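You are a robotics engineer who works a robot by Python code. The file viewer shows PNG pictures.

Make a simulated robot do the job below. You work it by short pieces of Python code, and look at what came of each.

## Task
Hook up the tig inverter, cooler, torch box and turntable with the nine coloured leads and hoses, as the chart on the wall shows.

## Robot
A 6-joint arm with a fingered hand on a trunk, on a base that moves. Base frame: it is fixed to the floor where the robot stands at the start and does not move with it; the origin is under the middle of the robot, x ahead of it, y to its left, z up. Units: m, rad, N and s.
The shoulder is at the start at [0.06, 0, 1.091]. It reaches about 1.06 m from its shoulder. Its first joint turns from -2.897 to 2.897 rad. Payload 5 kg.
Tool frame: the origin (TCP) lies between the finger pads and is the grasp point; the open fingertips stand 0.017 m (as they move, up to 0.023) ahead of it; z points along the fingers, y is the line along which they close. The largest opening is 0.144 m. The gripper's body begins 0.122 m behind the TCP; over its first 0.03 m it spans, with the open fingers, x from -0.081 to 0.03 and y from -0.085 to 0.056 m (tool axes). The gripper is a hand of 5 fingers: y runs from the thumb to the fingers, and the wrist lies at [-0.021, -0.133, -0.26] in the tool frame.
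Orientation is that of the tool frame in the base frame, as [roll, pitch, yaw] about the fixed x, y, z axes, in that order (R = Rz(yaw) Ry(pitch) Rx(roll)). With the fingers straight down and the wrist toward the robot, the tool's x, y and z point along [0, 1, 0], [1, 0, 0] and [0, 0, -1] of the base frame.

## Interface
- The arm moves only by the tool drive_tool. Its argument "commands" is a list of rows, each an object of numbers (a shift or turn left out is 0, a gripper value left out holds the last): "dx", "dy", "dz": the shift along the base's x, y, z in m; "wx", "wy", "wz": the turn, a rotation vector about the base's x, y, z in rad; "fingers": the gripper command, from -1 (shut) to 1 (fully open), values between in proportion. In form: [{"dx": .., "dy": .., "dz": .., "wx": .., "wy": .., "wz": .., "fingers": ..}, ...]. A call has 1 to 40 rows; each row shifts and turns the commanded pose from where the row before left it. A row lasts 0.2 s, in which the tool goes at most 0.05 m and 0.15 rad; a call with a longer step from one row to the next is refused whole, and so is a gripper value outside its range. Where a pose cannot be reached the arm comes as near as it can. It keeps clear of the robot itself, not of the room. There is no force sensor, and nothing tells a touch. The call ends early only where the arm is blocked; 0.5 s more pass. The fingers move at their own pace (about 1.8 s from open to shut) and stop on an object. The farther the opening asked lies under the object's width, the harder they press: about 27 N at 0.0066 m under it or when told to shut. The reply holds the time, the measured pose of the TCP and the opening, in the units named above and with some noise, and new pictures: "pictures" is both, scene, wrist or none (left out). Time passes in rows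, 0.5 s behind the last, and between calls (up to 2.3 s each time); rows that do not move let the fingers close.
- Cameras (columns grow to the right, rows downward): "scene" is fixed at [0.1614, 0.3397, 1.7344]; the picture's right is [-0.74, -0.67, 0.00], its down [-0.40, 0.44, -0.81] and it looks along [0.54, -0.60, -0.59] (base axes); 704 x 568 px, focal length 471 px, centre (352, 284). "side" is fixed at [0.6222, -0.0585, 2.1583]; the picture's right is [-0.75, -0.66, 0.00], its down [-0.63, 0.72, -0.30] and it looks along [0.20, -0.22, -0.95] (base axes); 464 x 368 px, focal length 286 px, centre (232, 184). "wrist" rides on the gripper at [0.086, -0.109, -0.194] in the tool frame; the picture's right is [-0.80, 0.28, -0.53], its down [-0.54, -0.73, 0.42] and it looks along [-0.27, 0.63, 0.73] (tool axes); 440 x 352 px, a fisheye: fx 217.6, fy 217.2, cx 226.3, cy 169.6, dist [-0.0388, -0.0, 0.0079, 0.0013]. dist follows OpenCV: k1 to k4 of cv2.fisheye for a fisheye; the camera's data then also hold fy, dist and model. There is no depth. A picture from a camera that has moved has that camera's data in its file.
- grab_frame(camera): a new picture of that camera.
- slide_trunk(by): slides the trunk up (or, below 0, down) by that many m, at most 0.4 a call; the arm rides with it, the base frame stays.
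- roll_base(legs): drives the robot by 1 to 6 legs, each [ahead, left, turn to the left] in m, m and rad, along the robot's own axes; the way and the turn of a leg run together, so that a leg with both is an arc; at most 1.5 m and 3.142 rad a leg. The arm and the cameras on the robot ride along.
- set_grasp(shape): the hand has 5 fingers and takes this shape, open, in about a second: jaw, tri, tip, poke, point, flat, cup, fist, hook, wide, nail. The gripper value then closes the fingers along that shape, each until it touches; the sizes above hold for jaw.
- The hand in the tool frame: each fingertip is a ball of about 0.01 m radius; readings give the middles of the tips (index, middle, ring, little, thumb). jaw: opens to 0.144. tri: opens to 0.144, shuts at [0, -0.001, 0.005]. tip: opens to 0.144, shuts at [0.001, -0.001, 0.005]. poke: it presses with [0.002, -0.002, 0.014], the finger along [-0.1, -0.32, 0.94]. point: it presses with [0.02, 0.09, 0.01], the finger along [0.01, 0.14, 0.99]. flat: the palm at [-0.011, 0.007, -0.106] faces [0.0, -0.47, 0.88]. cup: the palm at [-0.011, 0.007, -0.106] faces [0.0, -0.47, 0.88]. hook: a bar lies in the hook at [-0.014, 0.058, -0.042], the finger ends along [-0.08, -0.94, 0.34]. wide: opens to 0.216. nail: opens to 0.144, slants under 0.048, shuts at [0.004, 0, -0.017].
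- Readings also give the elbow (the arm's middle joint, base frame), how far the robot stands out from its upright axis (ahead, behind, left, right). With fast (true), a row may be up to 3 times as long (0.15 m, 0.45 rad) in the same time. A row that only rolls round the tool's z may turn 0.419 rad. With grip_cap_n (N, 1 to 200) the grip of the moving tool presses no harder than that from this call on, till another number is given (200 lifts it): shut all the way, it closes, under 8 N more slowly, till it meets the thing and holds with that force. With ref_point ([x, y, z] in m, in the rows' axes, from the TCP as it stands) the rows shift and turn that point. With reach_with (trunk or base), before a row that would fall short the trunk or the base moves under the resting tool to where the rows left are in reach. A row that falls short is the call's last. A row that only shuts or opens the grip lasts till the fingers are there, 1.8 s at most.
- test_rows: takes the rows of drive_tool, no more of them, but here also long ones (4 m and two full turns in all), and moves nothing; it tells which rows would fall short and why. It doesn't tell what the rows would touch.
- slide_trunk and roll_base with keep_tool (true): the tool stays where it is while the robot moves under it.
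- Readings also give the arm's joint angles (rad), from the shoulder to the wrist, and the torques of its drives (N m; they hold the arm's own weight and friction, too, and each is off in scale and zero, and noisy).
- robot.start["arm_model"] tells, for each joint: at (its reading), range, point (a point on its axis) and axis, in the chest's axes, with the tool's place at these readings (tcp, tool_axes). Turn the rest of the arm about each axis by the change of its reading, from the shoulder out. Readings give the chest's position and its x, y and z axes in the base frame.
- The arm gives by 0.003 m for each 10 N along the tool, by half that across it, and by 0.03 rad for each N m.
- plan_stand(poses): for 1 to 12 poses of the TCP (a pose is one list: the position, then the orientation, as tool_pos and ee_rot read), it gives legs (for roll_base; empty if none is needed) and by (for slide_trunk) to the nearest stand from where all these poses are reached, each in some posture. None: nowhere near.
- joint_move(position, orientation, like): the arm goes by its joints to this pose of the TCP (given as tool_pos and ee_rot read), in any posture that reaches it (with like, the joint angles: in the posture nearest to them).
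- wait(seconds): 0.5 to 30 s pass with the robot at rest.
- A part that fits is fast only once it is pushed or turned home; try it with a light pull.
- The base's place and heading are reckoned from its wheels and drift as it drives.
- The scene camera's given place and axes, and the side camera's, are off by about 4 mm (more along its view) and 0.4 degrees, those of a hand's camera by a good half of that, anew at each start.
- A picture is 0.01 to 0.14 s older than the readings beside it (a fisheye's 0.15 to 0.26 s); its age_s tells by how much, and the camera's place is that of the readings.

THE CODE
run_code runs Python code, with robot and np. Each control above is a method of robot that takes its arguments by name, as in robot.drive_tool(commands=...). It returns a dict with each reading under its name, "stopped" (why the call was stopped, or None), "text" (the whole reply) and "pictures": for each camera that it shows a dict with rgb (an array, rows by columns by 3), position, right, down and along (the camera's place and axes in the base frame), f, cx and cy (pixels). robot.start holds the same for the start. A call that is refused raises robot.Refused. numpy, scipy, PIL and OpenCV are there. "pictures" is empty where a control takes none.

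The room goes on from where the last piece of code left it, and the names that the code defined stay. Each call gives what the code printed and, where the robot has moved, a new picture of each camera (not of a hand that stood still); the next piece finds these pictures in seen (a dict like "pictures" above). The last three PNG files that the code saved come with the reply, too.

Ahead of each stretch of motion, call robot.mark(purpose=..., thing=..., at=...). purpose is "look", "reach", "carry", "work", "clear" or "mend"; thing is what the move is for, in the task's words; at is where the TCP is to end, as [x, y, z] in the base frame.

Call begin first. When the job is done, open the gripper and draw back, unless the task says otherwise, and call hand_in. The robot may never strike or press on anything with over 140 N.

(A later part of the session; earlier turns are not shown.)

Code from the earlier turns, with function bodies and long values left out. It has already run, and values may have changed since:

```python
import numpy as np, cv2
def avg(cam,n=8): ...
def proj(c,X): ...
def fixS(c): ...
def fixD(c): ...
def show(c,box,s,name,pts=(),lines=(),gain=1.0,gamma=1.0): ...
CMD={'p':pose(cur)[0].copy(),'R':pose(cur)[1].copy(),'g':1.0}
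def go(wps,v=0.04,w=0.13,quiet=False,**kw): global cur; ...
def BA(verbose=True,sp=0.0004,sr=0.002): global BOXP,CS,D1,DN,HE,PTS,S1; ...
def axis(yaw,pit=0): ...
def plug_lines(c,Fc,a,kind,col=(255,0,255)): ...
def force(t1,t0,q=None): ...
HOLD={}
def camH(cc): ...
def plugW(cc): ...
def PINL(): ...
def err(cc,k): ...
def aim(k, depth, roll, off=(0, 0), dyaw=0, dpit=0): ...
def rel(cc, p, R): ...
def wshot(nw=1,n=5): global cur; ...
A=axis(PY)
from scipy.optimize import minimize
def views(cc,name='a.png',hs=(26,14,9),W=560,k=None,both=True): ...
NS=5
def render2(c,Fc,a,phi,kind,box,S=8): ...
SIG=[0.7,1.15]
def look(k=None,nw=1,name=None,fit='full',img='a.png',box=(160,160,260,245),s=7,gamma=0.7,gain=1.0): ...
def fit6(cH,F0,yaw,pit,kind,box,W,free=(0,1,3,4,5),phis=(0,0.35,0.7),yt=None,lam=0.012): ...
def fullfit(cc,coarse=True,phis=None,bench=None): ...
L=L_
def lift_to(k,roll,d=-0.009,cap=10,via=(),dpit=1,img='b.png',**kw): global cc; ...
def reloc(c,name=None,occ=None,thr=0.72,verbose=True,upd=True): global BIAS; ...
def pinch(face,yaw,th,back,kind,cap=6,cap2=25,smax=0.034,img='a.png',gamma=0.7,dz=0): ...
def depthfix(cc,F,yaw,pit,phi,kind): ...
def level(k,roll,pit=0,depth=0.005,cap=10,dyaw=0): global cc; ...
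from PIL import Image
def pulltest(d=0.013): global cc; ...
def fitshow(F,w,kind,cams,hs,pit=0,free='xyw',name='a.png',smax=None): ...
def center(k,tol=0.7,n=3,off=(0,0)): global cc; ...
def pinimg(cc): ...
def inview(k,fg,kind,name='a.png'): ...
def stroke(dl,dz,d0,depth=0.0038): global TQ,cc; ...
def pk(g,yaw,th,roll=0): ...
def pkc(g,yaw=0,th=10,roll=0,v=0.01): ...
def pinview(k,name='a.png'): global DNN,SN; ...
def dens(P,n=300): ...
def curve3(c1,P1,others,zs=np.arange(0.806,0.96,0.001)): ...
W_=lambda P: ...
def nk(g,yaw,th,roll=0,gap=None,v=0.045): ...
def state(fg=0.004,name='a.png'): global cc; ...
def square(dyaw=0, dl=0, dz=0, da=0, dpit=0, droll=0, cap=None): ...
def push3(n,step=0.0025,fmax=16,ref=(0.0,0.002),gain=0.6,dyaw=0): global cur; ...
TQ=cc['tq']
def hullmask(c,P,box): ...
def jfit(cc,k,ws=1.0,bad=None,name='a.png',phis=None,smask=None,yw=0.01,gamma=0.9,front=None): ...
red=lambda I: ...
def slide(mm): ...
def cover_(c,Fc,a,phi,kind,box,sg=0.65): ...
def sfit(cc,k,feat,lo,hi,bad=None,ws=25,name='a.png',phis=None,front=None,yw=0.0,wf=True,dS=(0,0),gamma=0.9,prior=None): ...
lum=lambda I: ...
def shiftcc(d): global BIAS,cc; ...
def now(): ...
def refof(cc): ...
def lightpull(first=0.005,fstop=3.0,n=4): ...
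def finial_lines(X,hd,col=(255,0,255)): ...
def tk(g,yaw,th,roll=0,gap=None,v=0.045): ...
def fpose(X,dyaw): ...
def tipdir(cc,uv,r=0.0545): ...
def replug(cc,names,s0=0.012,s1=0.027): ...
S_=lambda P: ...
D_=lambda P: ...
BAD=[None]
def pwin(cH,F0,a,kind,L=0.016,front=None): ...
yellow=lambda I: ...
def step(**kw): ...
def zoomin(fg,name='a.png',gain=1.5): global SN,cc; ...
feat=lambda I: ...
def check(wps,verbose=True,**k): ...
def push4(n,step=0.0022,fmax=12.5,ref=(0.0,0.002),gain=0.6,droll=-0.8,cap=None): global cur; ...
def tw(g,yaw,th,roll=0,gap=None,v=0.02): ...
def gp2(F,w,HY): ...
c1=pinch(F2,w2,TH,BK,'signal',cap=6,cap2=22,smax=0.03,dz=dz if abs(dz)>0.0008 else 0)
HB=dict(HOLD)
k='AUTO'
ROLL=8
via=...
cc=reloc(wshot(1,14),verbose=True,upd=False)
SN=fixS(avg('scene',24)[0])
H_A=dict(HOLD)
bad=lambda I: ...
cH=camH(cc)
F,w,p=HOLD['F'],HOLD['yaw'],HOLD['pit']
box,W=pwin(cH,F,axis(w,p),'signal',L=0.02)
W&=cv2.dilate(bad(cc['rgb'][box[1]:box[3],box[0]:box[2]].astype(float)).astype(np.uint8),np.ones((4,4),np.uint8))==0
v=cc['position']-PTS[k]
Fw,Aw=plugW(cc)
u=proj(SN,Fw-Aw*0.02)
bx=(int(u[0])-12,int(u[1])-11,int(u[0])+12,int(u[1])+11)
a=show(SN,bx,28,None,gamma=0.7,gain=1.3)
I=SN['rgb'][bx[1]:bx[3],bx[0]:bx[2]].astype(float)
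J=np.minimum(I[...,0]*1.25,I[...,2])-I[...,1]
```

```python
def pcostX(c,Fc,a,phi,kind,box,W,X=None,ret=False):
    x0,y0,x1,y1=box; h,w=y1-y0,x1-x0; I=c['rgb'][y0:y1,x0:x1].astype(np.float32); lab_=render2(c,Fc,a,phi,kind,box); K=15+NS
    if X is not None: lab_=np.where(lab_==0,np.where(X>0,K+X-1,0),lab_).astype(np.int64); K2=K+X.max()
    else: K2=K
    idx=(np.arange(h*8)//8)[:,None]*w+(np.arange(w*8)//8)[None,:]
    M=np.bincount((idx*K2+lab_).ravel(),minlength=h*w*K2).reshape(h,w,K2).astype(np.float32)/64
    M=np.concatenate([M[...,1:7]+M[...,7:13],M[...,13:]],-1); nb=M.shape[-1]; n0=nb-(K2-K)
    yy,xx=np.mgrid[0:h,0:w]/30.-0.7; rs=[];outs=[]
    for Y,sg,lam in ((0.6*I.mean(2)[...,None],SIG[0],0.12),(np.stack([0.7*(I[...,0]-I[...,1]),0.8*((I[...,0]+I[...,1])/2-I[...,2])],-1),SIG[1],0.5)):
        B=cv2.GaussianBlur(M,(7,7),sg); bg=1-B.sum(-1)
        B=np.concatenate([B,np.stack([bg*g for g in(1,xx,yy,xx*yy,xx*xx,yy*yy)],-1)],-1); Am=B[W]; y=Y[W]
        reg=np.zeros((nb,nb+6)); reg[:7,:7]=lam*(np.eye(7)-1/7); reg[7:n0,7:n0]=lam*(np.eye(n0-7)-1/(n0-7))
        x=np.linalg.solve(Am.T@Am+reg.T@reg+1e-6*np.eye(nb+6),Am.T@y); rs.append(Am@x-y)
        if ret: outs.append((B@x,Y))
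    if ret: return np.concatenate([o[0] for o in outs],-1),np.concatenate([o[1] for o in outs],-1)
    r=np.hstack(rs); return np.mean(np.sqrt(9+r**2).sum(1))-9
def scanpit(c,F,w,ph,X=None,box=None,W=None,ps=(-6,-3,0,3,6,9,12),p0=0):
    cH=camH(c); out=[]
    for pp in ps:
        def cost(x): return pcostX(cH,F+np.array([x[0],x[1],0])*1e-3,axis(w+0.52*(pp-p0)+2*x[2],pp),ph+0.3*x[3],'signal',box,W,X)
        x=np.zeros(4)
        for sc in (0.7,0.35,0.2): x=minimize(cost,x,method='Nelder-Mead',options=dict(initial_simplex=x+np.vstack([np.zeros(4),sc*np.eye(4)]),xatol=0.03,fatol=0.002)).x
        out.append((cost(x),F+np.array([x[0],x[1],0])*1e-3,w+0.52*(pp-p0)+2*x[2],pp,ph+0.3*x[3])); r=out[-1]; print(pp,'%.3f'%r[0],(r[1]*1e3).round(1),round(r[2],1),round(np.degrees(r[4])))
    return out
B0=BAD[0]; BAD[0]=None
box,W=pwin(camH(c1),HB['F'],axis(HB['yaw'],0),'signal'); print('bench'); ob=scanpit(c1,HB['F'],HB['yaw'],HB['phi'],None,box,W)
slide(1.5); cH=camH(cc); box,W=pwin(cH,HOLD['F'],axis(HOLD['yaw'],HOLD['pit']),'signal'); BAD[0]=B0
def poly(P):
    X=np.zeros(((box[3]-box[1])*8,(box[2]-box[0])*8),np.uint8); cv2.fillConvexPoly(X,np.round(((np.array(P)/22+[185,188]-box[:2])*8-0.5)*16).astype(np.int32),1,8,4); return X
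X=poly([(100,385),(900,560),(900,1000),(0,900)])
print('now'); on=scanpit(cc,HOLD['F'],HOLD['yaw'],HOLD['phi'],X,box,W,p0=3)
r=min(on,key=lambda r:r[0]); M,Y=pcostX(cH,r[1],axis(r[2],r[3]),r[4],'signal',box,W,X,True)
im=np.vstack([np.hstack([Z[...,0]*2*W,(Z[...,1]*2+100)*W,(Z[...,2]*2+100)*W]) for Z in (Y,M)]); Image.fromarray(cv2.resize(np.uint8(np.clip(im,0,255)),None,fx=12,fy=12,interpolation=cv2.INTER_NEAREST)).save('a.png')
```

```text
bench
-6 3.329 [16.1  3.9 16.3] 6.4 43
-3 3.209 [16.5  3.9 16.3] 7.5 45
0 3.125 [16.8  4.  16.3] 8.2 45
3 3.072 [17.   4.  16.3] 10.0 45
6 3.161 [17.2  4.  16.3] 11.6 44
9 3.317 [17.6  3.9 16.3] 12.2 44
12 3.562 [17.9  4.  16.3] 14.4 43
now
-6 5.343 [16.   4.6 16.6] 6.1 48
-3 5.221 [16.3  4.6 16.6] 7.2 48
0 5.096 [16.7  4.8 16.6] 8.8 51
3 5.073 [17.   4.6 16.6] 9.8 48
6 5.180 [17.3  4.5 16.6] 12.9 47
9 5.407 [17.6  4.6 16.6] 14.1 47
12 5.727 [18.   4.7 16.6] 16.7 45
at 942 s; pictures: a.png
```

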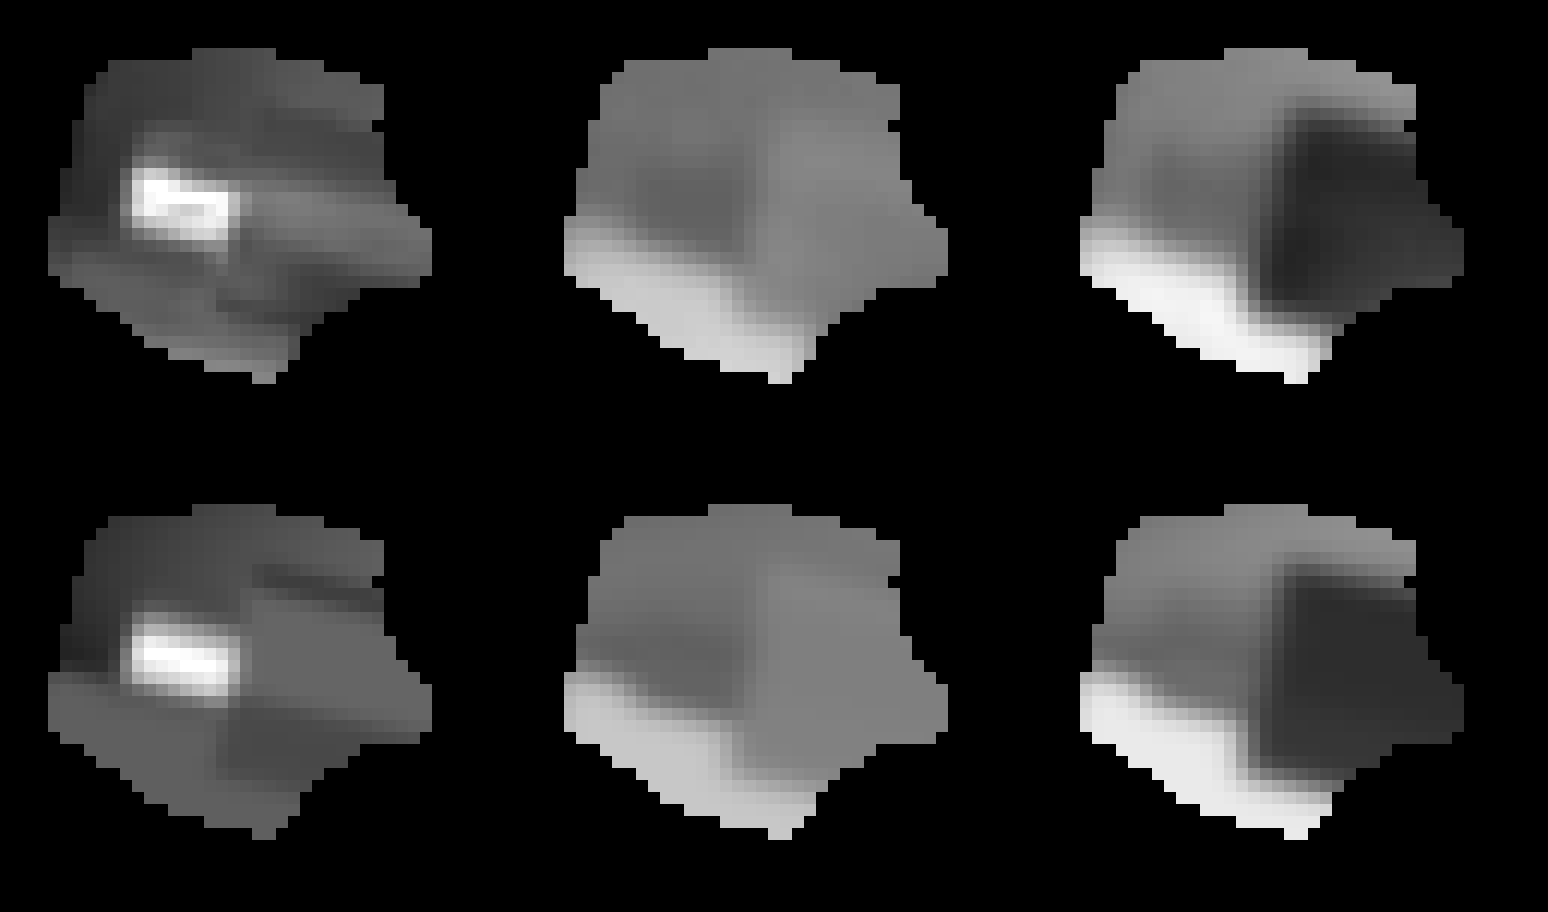

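```python
HOLD.update(F=np.array([0.0169,0.0042,0.0163]),yaw=5.6,pit=0.5,back=0.0208)
shiftcc([0,-0.0006,0]); err(cc,k)
robot.mark(purpose='carry',thing='second purple plug to AUTO',at=aim(k,-0.0055,ROLL)[0].tolist())
go([rel(cc,*aim(k,-0.0058,ROLL,(0.0002,0.0),-1.0,0.0))+(None,0.003)],w=0.05)
cc=look(k,nw=3,fit=None); replug(cc,['TRIGGER','PLUS','IPURGE','IGAS','EARTH','START'])
SN=fixS(avg('scene',20)[0]); DNN=fixD(avg('side',8)[0]); views(cc,'a.png',hs=(30,15,10),W=500,k=k)
Fw,Aw=plugW(cc); u=proj(SN,Fw-Aw*0.02); bx=(int(u[0])-12,int(u[1])-11,int(u[0])+12,int(u[1])+11)
I=SN['rgb'][bx[1]:bx[3],bx[0]:bx[2]].astype(float); J=np.minimum(I[...,0]*1.25,I[...,2])-I[...,1]
Jc=dict(SN); Z=SN['rgb'].astype(float); Jc['rgb']=np.uint8(np.clip((np.minimum(Z[...,0]*1.25,Z[...,2])-Z[...,1])*7,0,255))[...,None].repeat(3,2)
Image.fromarray(np.hstack([show(SN,bx,28,None,gamma=0.7,gain=1.3,lines=plug_lines(SN,Fw,Aw,'signal')),show(Jc,bx,28,None,gamma=1,lines=plug_lines(SN,Fw,Aw,'signal'))])).save('b.png')
```

```text
AUTO tip depth -11.6 left -1.5 up -2.6 mm | yaw -2.9 pit -1.4 | face gap 20.4
t943.6 tcp [ 0.9149 -0.5045  0.92  ] err mm [0.9 1.8 1.4] rot [-0.1  0.2  0.2] gap 0.0116 q [ 0.27  0.48  1.39 -0.87  1.08  1.55]
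rings 0 corr [0.4 0.8 0.5] gap 0.0116 AUTO tip depth -5.2 left -0.2 up -0.2 mm | yaw -1.2 pit -0.1 | face gap 14.0
TRIGGER -2.4 (10.6) | PLUS 0.3 (7.4) | IPURGE 0.3 (14.9) | IGAS 0.1 (10.7) | EARTH 0.1 (12.6) | START 1.4 (10.6) |
at 945 s; pictures: scene, wrist, side, a.png, b.png
```

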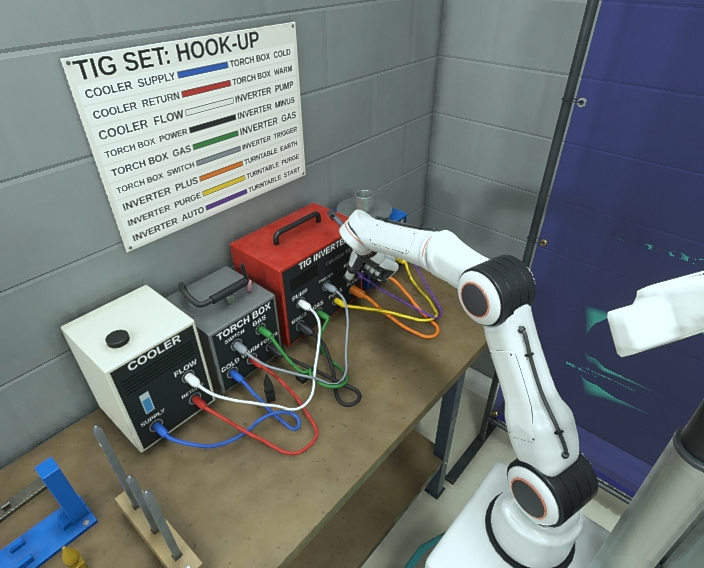

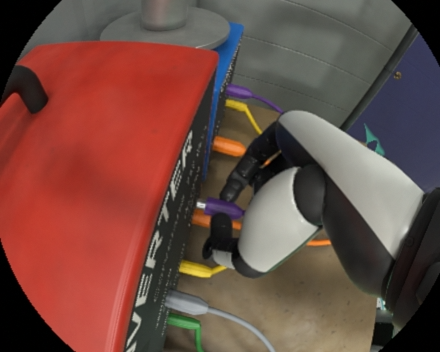

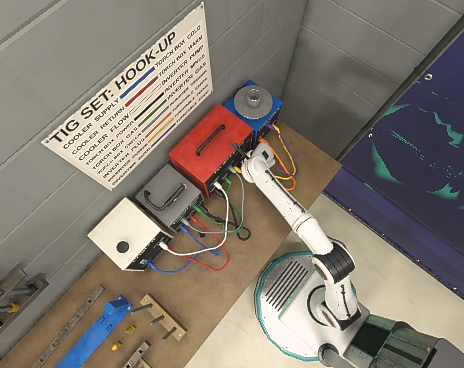

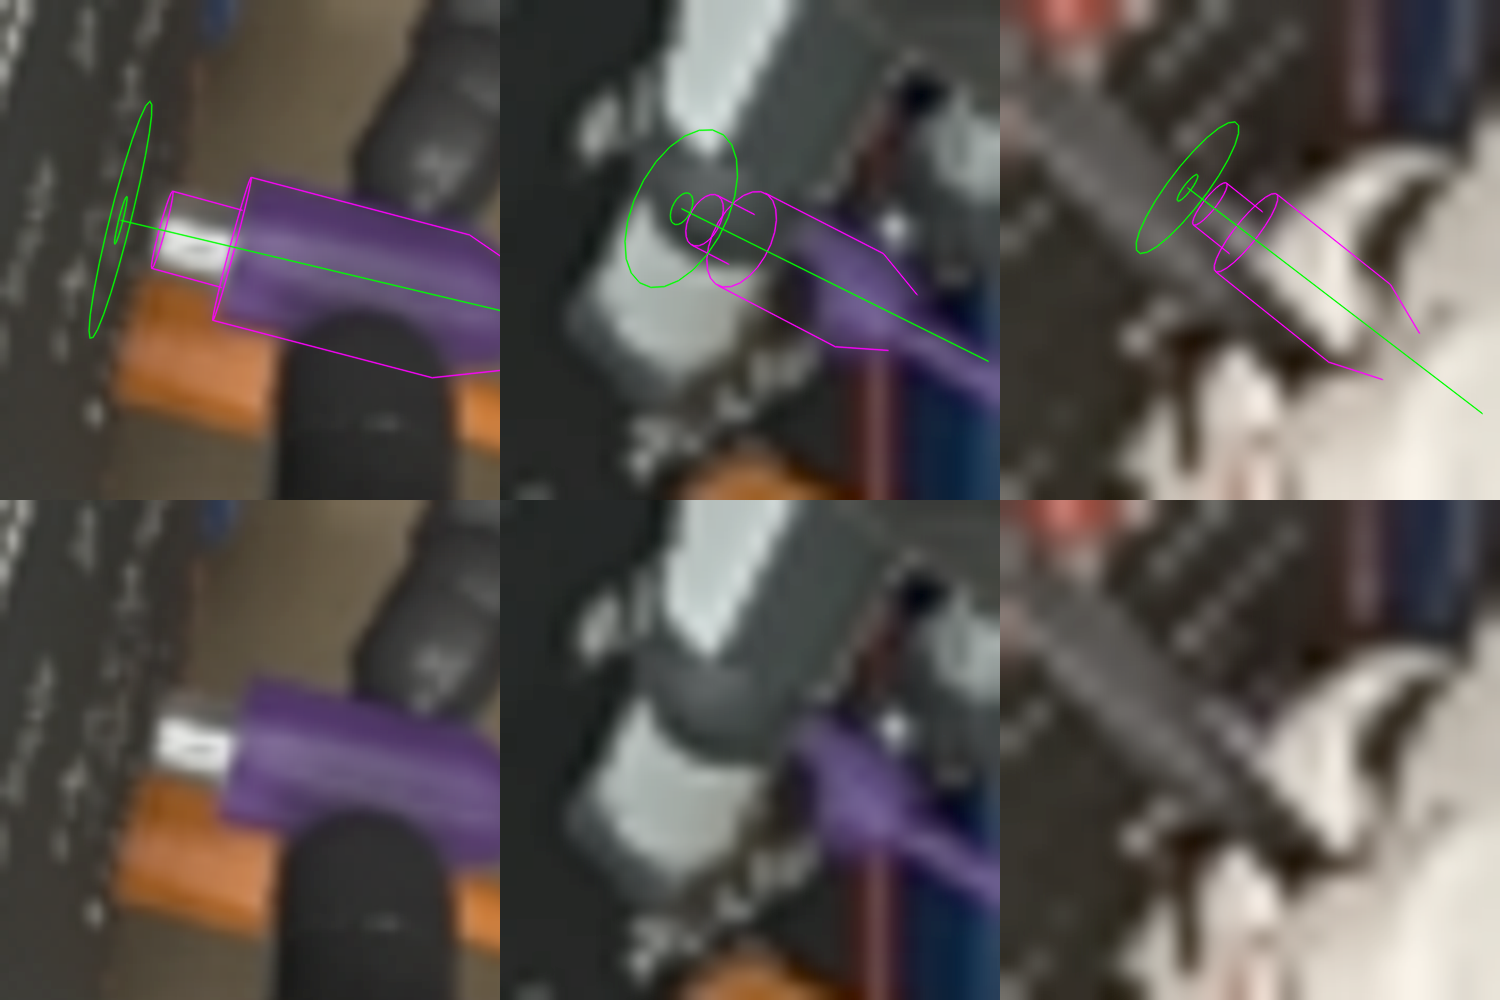

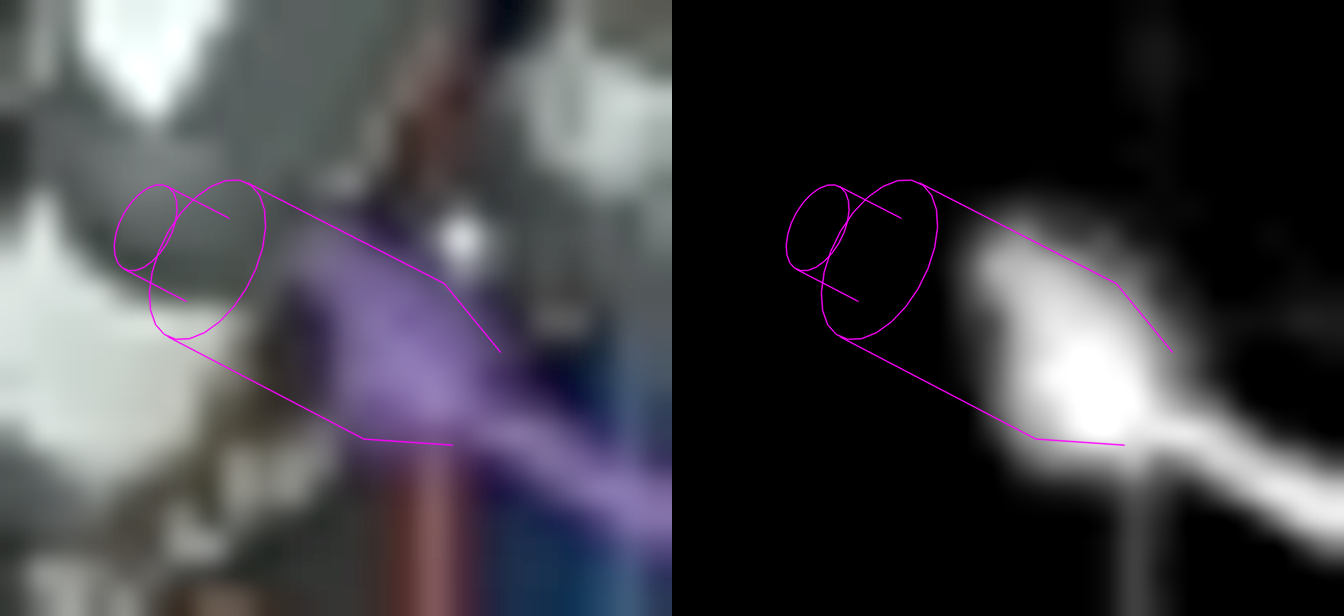

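```python
stroke(0.0005,0.0002,-0.0052,0.0032)
SN=fixS(avg('scene',8)[0]); DNN=fixD(avg('side',6)[0]); views(cc,'b.png',hs=(30,15,10),W=500,k=k)
```

```text
rings 0 corr [0.4 0.8 0.5] gap 0.01 AUTO tip depth 2.2 left 0.7 up -1.1 mm | yaw -1.3 pit -0.2 | face gap 6.6
[-2.8 -1.  -0.9]
at 947 s; pictures: scene, wrist, side, a.png, b.png
```

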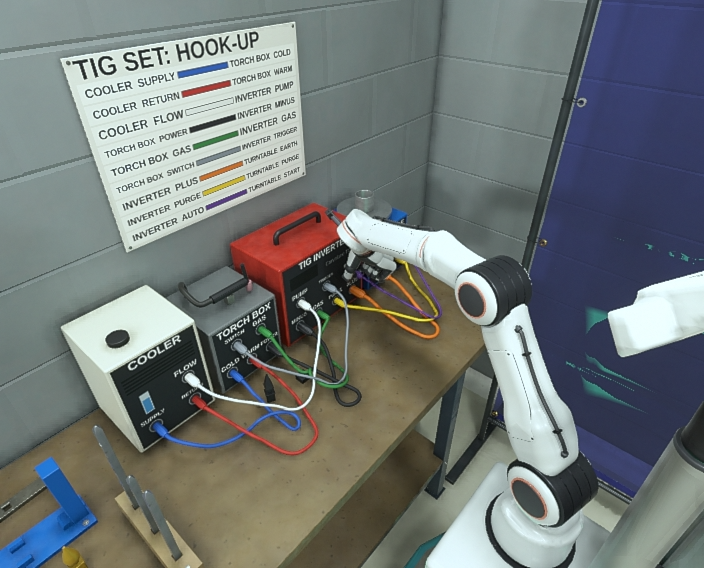

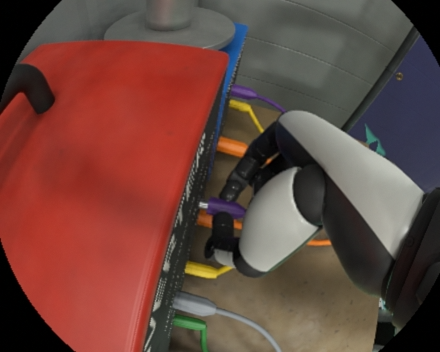

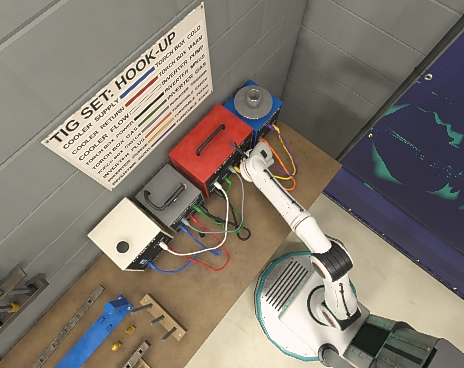

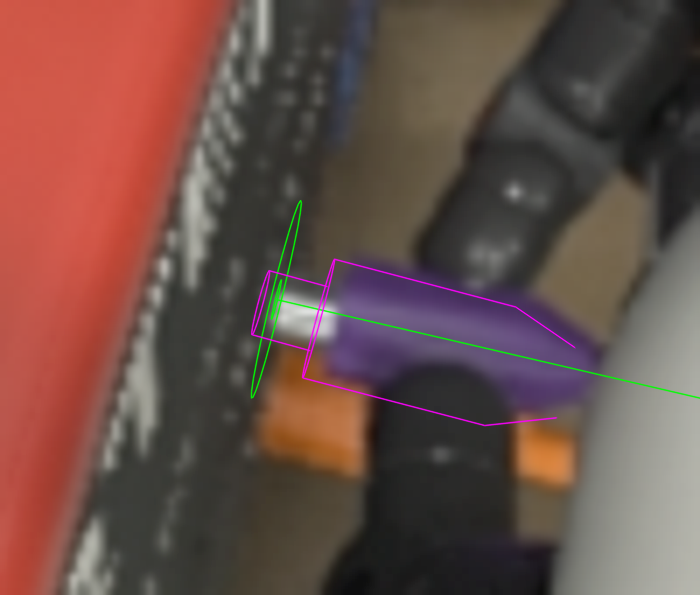

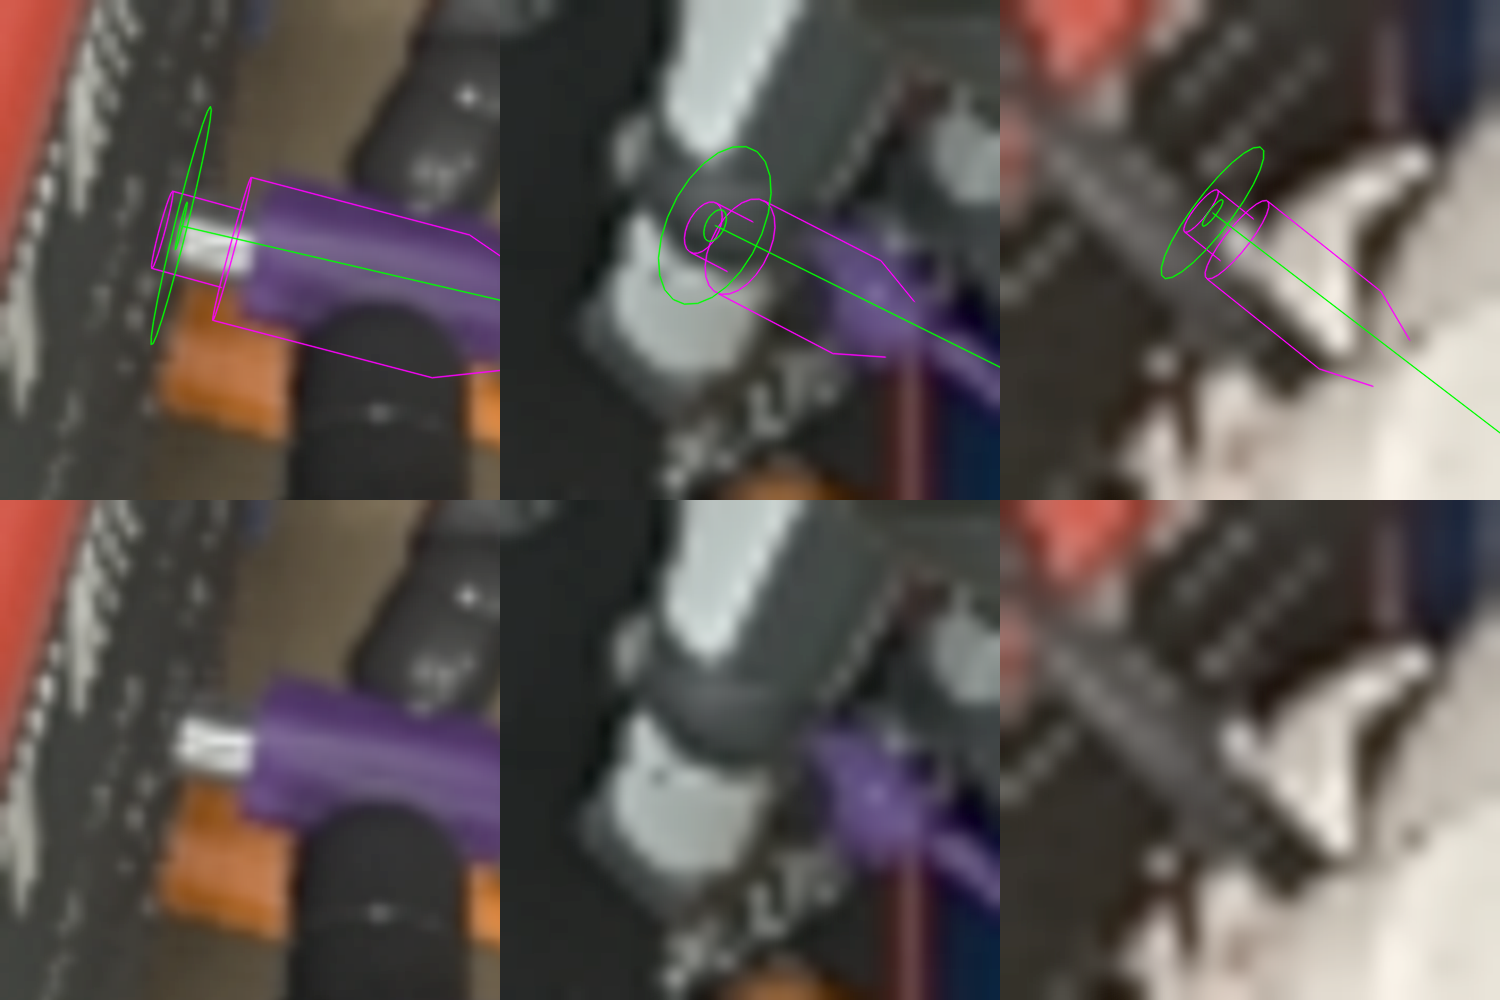

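```python
cmiss=cc
robot.mark(purpose='mend',thing='second purple plug into AUTO',at=(CMD['p']-A*0.006).tolist())
go([(CMD['p']-A*0.0060,None,None,0.0035),(CMD['p']-A*0.0075-L*0.0007+[0,0,0.0018],None,None,0.003)],quiet=True)
cc=reloc(wshot(3,12),verbose=False,upd=False); print(cc['tips'][[0,4]],cc['gap'],force(cc['tq'],TQ)); err(cc,k); replug(cc,['PLUS','IPURGE','IGAS','EARTH','START'])
SN=fixS(avg('scene',20)[0]); DNN=fixD(avg('side',8)[0]); views(cc,'a.png',hs=(30,15,10),W=500,k=k)
def scenechk(name='b.png'):
    Fw,Aw=plugW(cc); u=proj(SN,Fw-Aw*0.02); bx=(int(u[0])-12,int(u[1])-11,int(u[0])+12,int(u[1])+11)
    Jc=dict(SN); Z=SN['rgb'].astype(float); Jc['rgb']=np.uint8(np.clip((np.minimum(Z[...,0]*1.25,Z[...,2])-Z[...,1])*7,0,255))[...,None].repeat(3,2)
    Image.fromarray(np.hstack([show(SN,bx,28,None,gamma=0.7,gain=1.3,lines=plug_lines(SN,Fw,Aw,'signal')),show(Jc,bx,28,None,gamma=1,lines=plug_lines(SN,Fw,Aw,'signal'))])).save(name)
scenechk(); show(cc,(185,188,230,228),22,'c.png',gamma=0.8);
```

```text
[[ 0.004   0.0139 -0.0163]
 [ 0.003  -0.0178 -0.018 ]] 0.01 [ 1.1 -0.6 -0.3]
AUTO tip depth -3.4 left -0.3 up 1.2 mm | yaw -1.2 pit -0.2 | face gap 12.2
PLUS -2.8 (9.3) | IPURGE 0.3 (14.7) | IGAS 0.1 (10.7) | EARTH 0.2 (12.6) | START 1.5 (10.7) |
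at 949 s; pictures: scene, wrist, side, a.png, b.png, c.png
```

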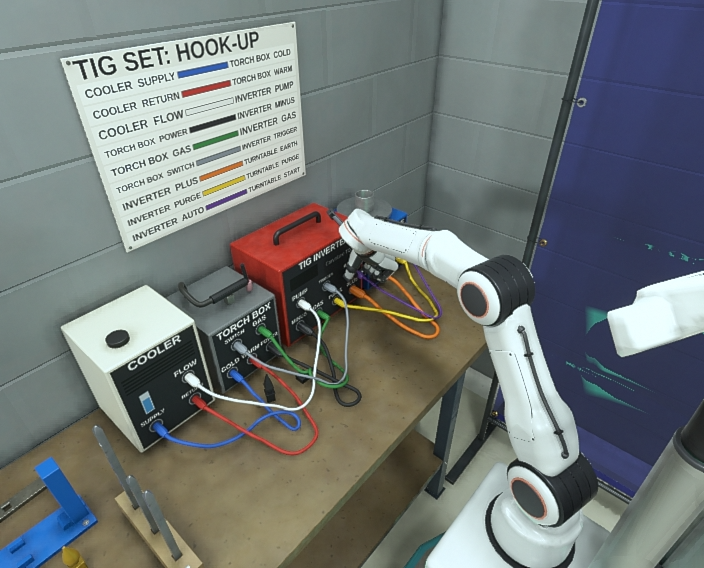

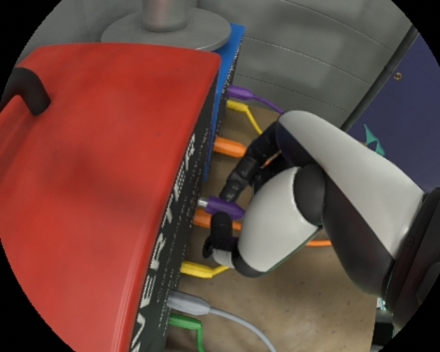

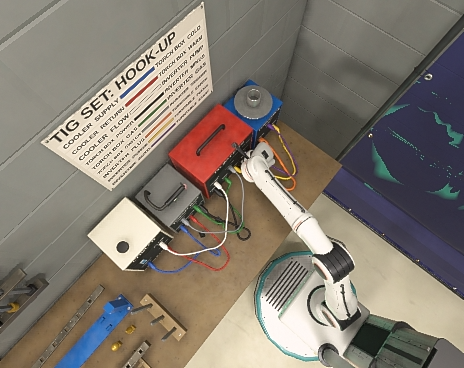

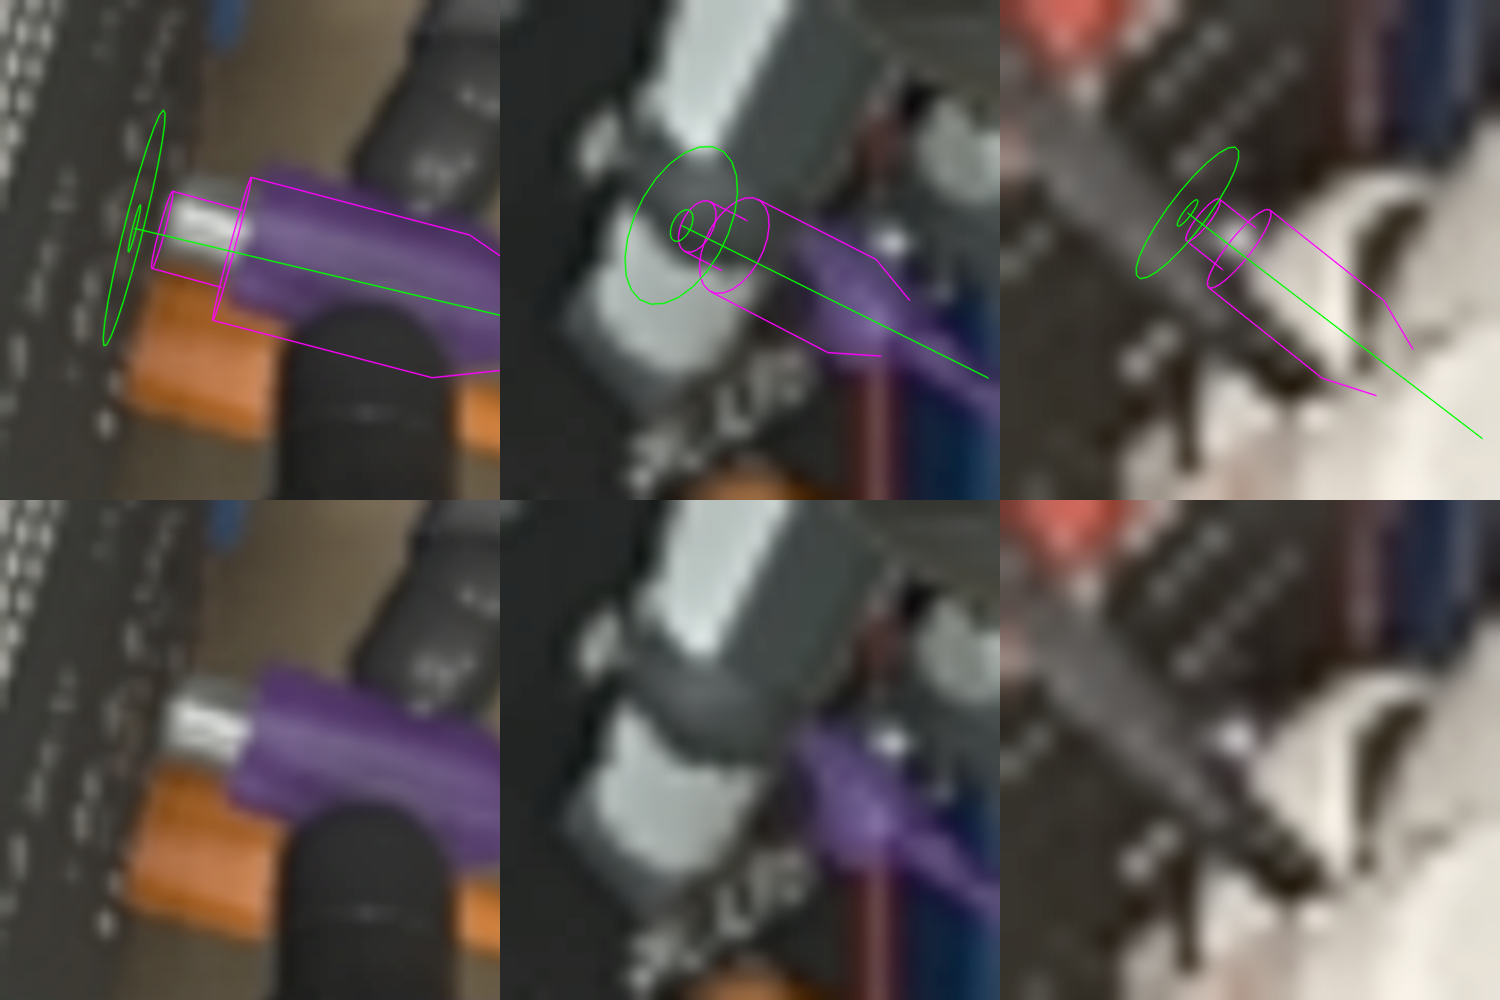

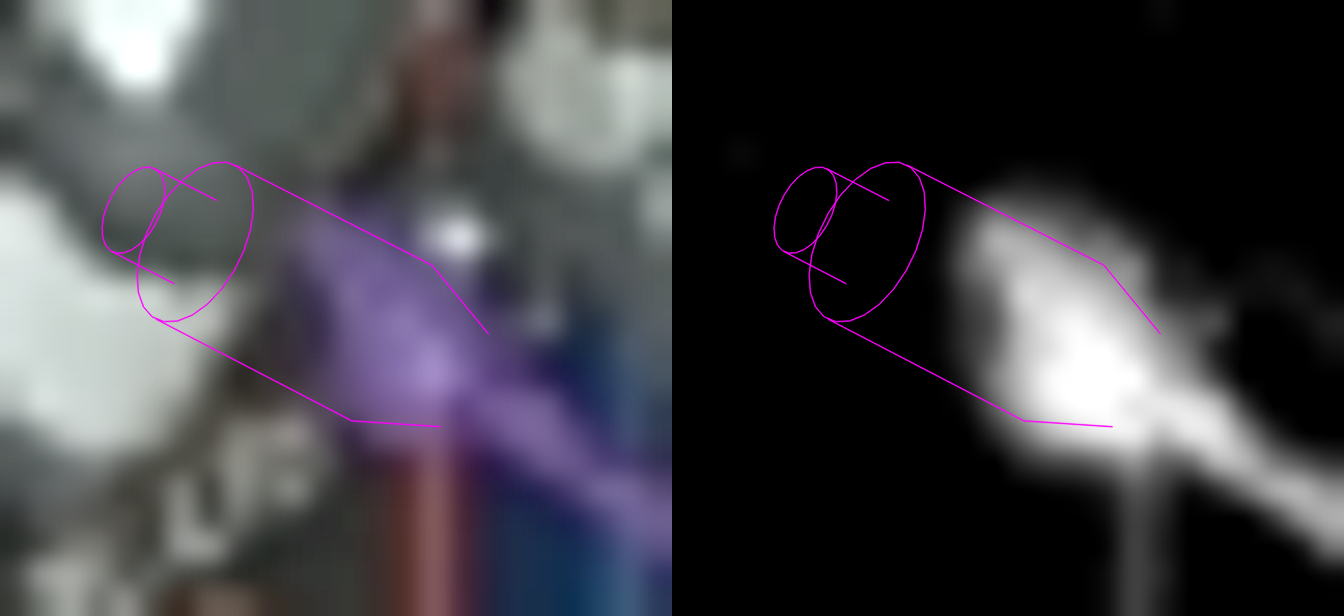

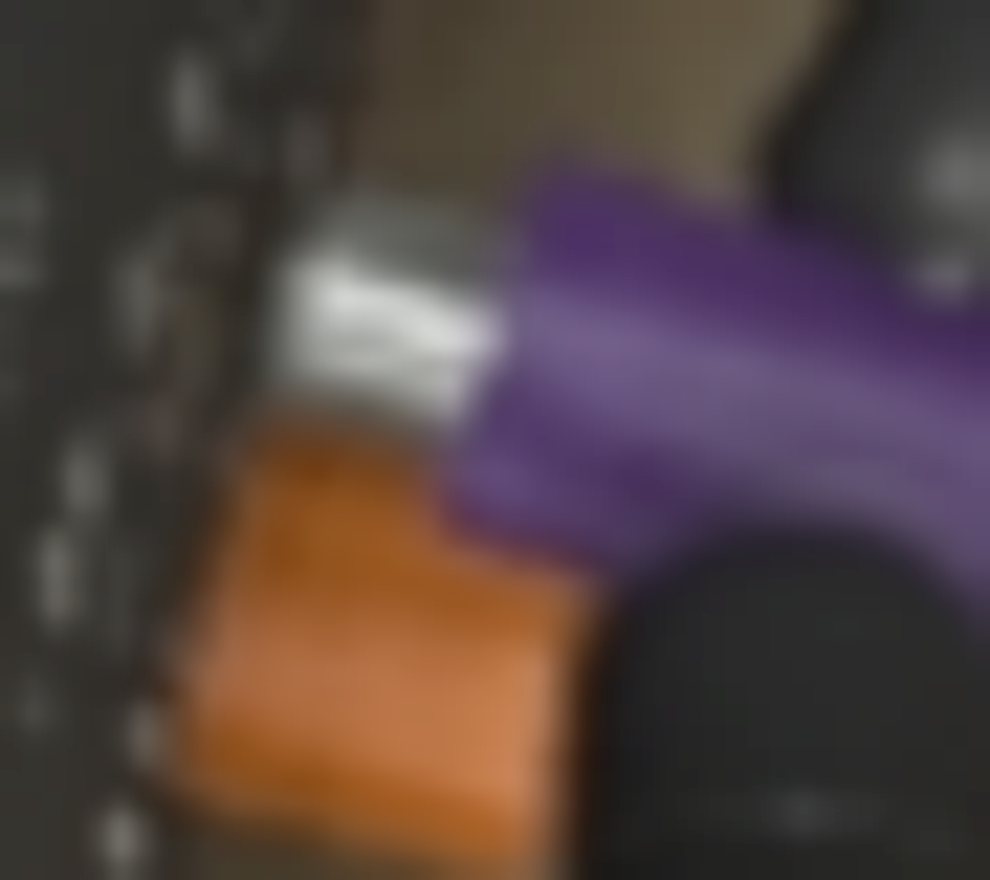

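```python
H_B=dict(HOLD); B0=BAD[0]; BAD[0]=None
HOLD.update(F=HOLD['F']+np.array([-0.0006,-0.0025,0]),yaw=HOLD['yaw']-4.5)
cH=camH(cc); box,W=pwin(cH,HOLD['F'],axis(HOLD['yaw'],HOLD['pit']),'signal'); BAD[0]=B0
X=poly([(255,418),(900,560),(900,1000),(110,1000)]); Xp=poly([(385,0),(110,1000),(-300,1000),(-300,0)]); X=np.where(X>0,1,2*Xp).astype(np.uint8)
on=scanpit(cc,HOLD['F'],HOLD['yaw'],HOLD['phi'],X,box,W,ps=(-6,-3,0,3,6,9,12,15,18),p0=0.5)
r=min(on,key=lambda r:r[0]); M,Y=pcostX(cH,r[1],axis(r[2],r[3]),r[4],'signal',box,W,X,True)
im=np.vstack([np.hstack([Z[...,0]*2*W,(Z[...,1]*2+100)*W,(Z[...,2]*2+100)*W]) for Z in (Y,M)]); Image.fromarray(cv2.resize(np.uint8(np.clip(im,0,255)),None,fx=12,fy=12,interpolation=cv2.INTER_NEAREST)).save('a.png')
a=show(c1,(190,185,245,230),11,None,gamma=0.75); b=show(cmiss,(190,185,245,230),11,None,gamma=0.75); c_=show(cc,(190,185,245,230),11,None,gamma=0.75)
Image.fromarray(np.hstack([a,b,c_])).save('b.png')
```

```text
-6 3.690 [15.   1.3 16.3] -1.0 48
-3 3.518 [15.4  1.3 16.3] 0.5 48
0 3.415 [15.8  1.3 16.3] 2.6 47
3 3.317 [16.1  1.3 16.3] 3.4 48
6 3.247 [16.2  1.3 16.3] 5.0 47
9 3.335 [16.3  1.2 16.3] 6.6 46
12 3.543 [16.6  1.2 16.3] 7.8 46
15 3.818 [16.8  1.2 16.3] 8.7 47
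18 4.138 [17.1  1.2 16.3] 10.3 46
at 949 s; pictures: a.png, b.png
```

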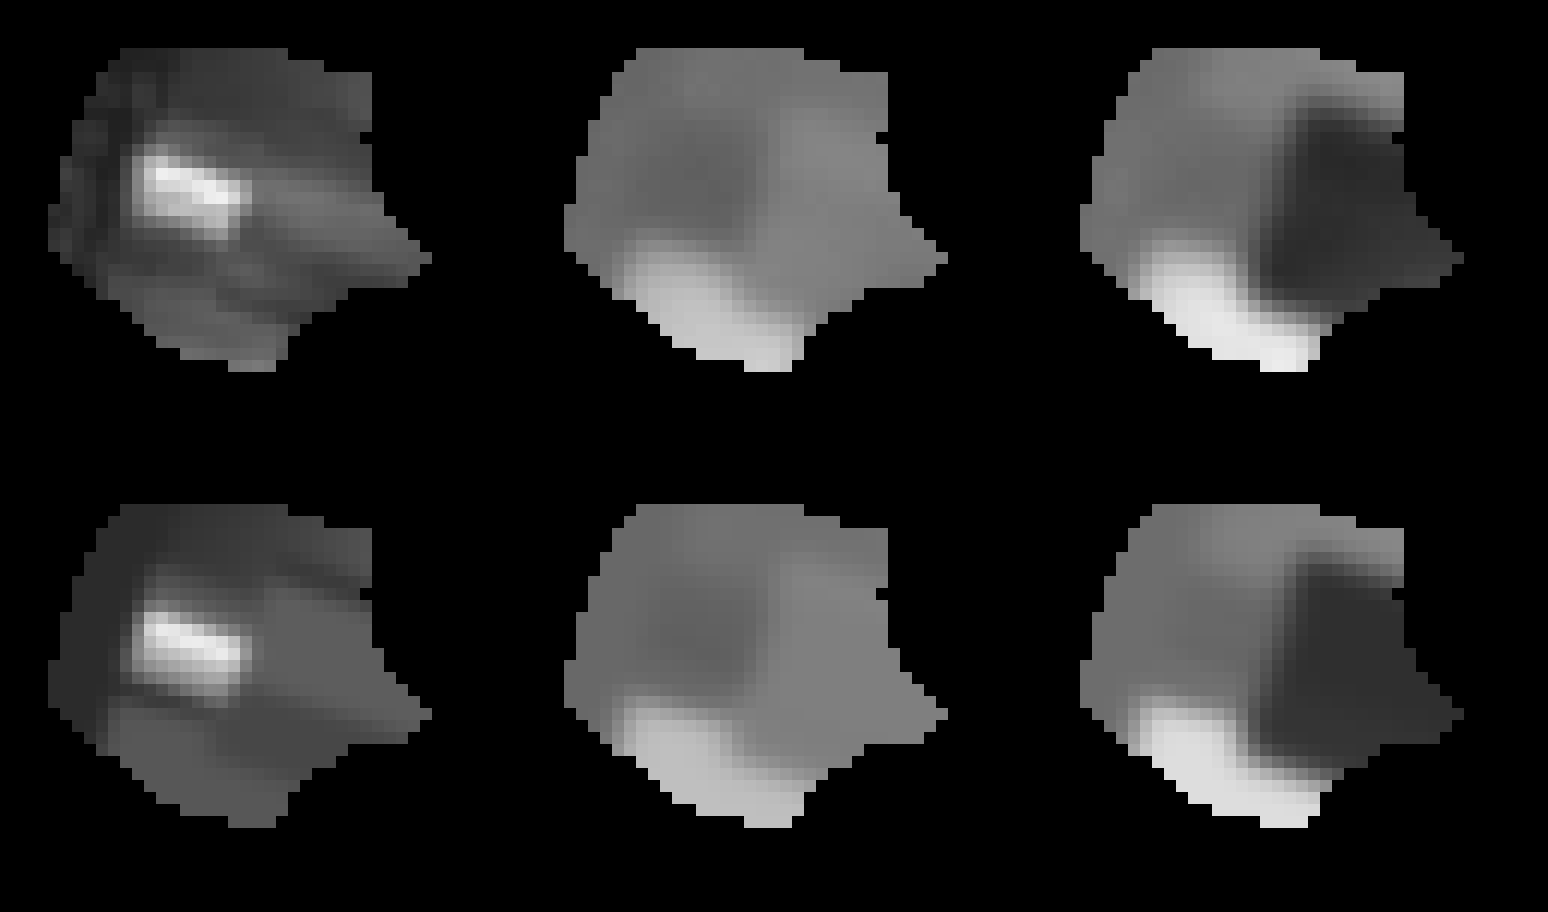

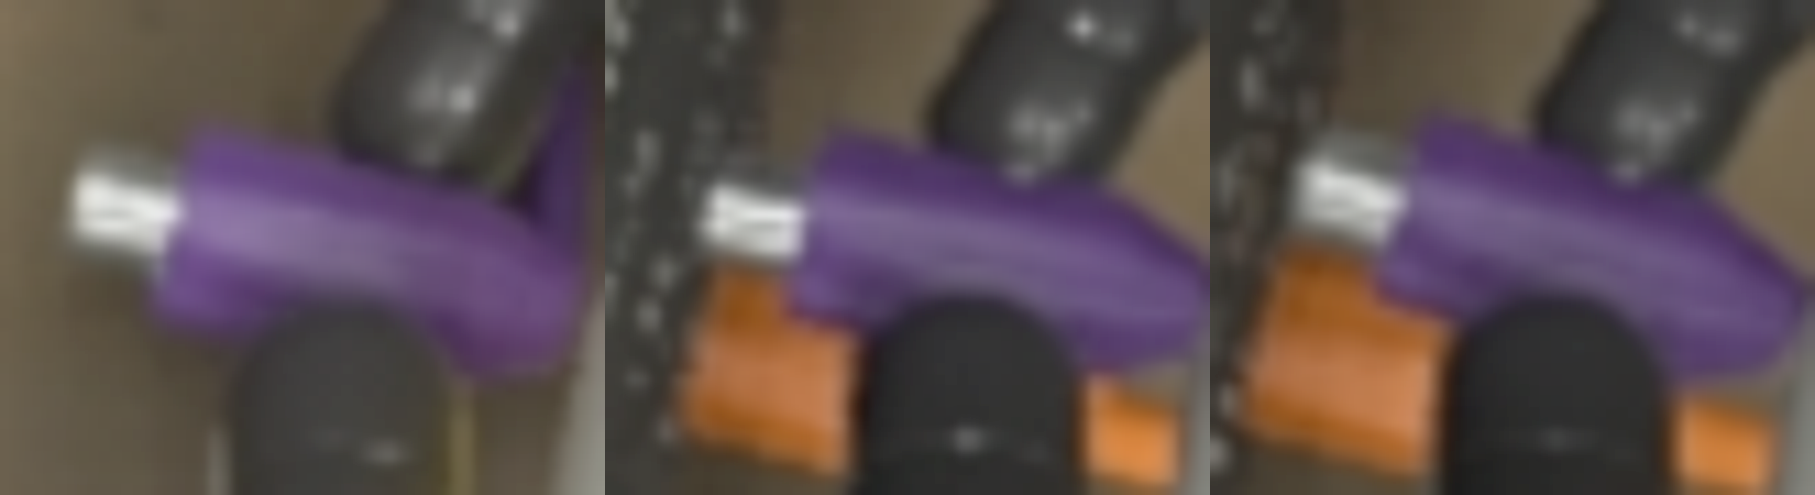

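```python
HOLD.update(F=np.array([0.0161,0.0013,0.0163]),yaw=2.0,pit=3.8,back=0.020); slide(1.2); err(cc,k)
views(cc,'c.png',hs=(30,15,10),W=500,k=k,both=False)
robot.mark(purpose='mend',thing='second purple plug into AUTO',at=aim(k,-0.004,ROLL)[0].tolist())
path=[rel(cc,*aim(k,-0.0075,ROLL,(-0.0002,0.0007),-1.0,1.0))+(None,0.003),rel(cc,*aim(k,-0.0042,ROLL,(-0.0002,0.0007),-1.0,1.0))+(None,0.0025)]
print(check(path)); go(path,w=0.05)
cc=reloc(wshot(3,12),verbose=False,upd=False); print(cc['tips'][[0,4]],cc['gap'],force(cc['tq'],TQ)); err(cc,k); replug(cc,['PLUS','IPURGE','IGAS','EARTH','START'])
SN=fixS(avg('scene',20)[0]); DNN=fixD(avg('side',8)[0]); views(cc,'a.png',hs=(30,15,10),W=500,k=k); scenechk()
```

```text
AUTO tip depth -4.6 left -3.2 up 2.5 mm | yaw -5.2 pit 2.5 | face gap 13.4
rows 4 ikerr 0.0000 jump 0.05 marg 1.17 qend [ 0.29  0.48  1.38 -0.83  1.06  1.45] clear {}
True
t950.5 tcp [ 0.9172 -0.5024  0.9202] err mm [2.5 3.  0.7] rot [-0.3 -0.2  0.1] gap 0.01 q [ 0.28  0.48  1.38 -0.84  1.06  1.46]
[[ 0.004   0.0139 -0.0163]
 [ 0.003  -0.0178 -0.018 ]] 0.01 [ 0.3 -0.5  0. ]
AUTO tip depth -3.7 left 0.4 up 1.0 mm | yaw -1.1 pit 1.4 | face gap 12.5
PLUS -3.2 (7.9) | IPURGE 0.3 (14.7) | IGAS 0.3 (10.5) | EARTH 0.2 (12.5) | START 1.6 (10.7) |
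at 952 s; pictures: scene, wrist, side, c.png, a.png, b.png
```

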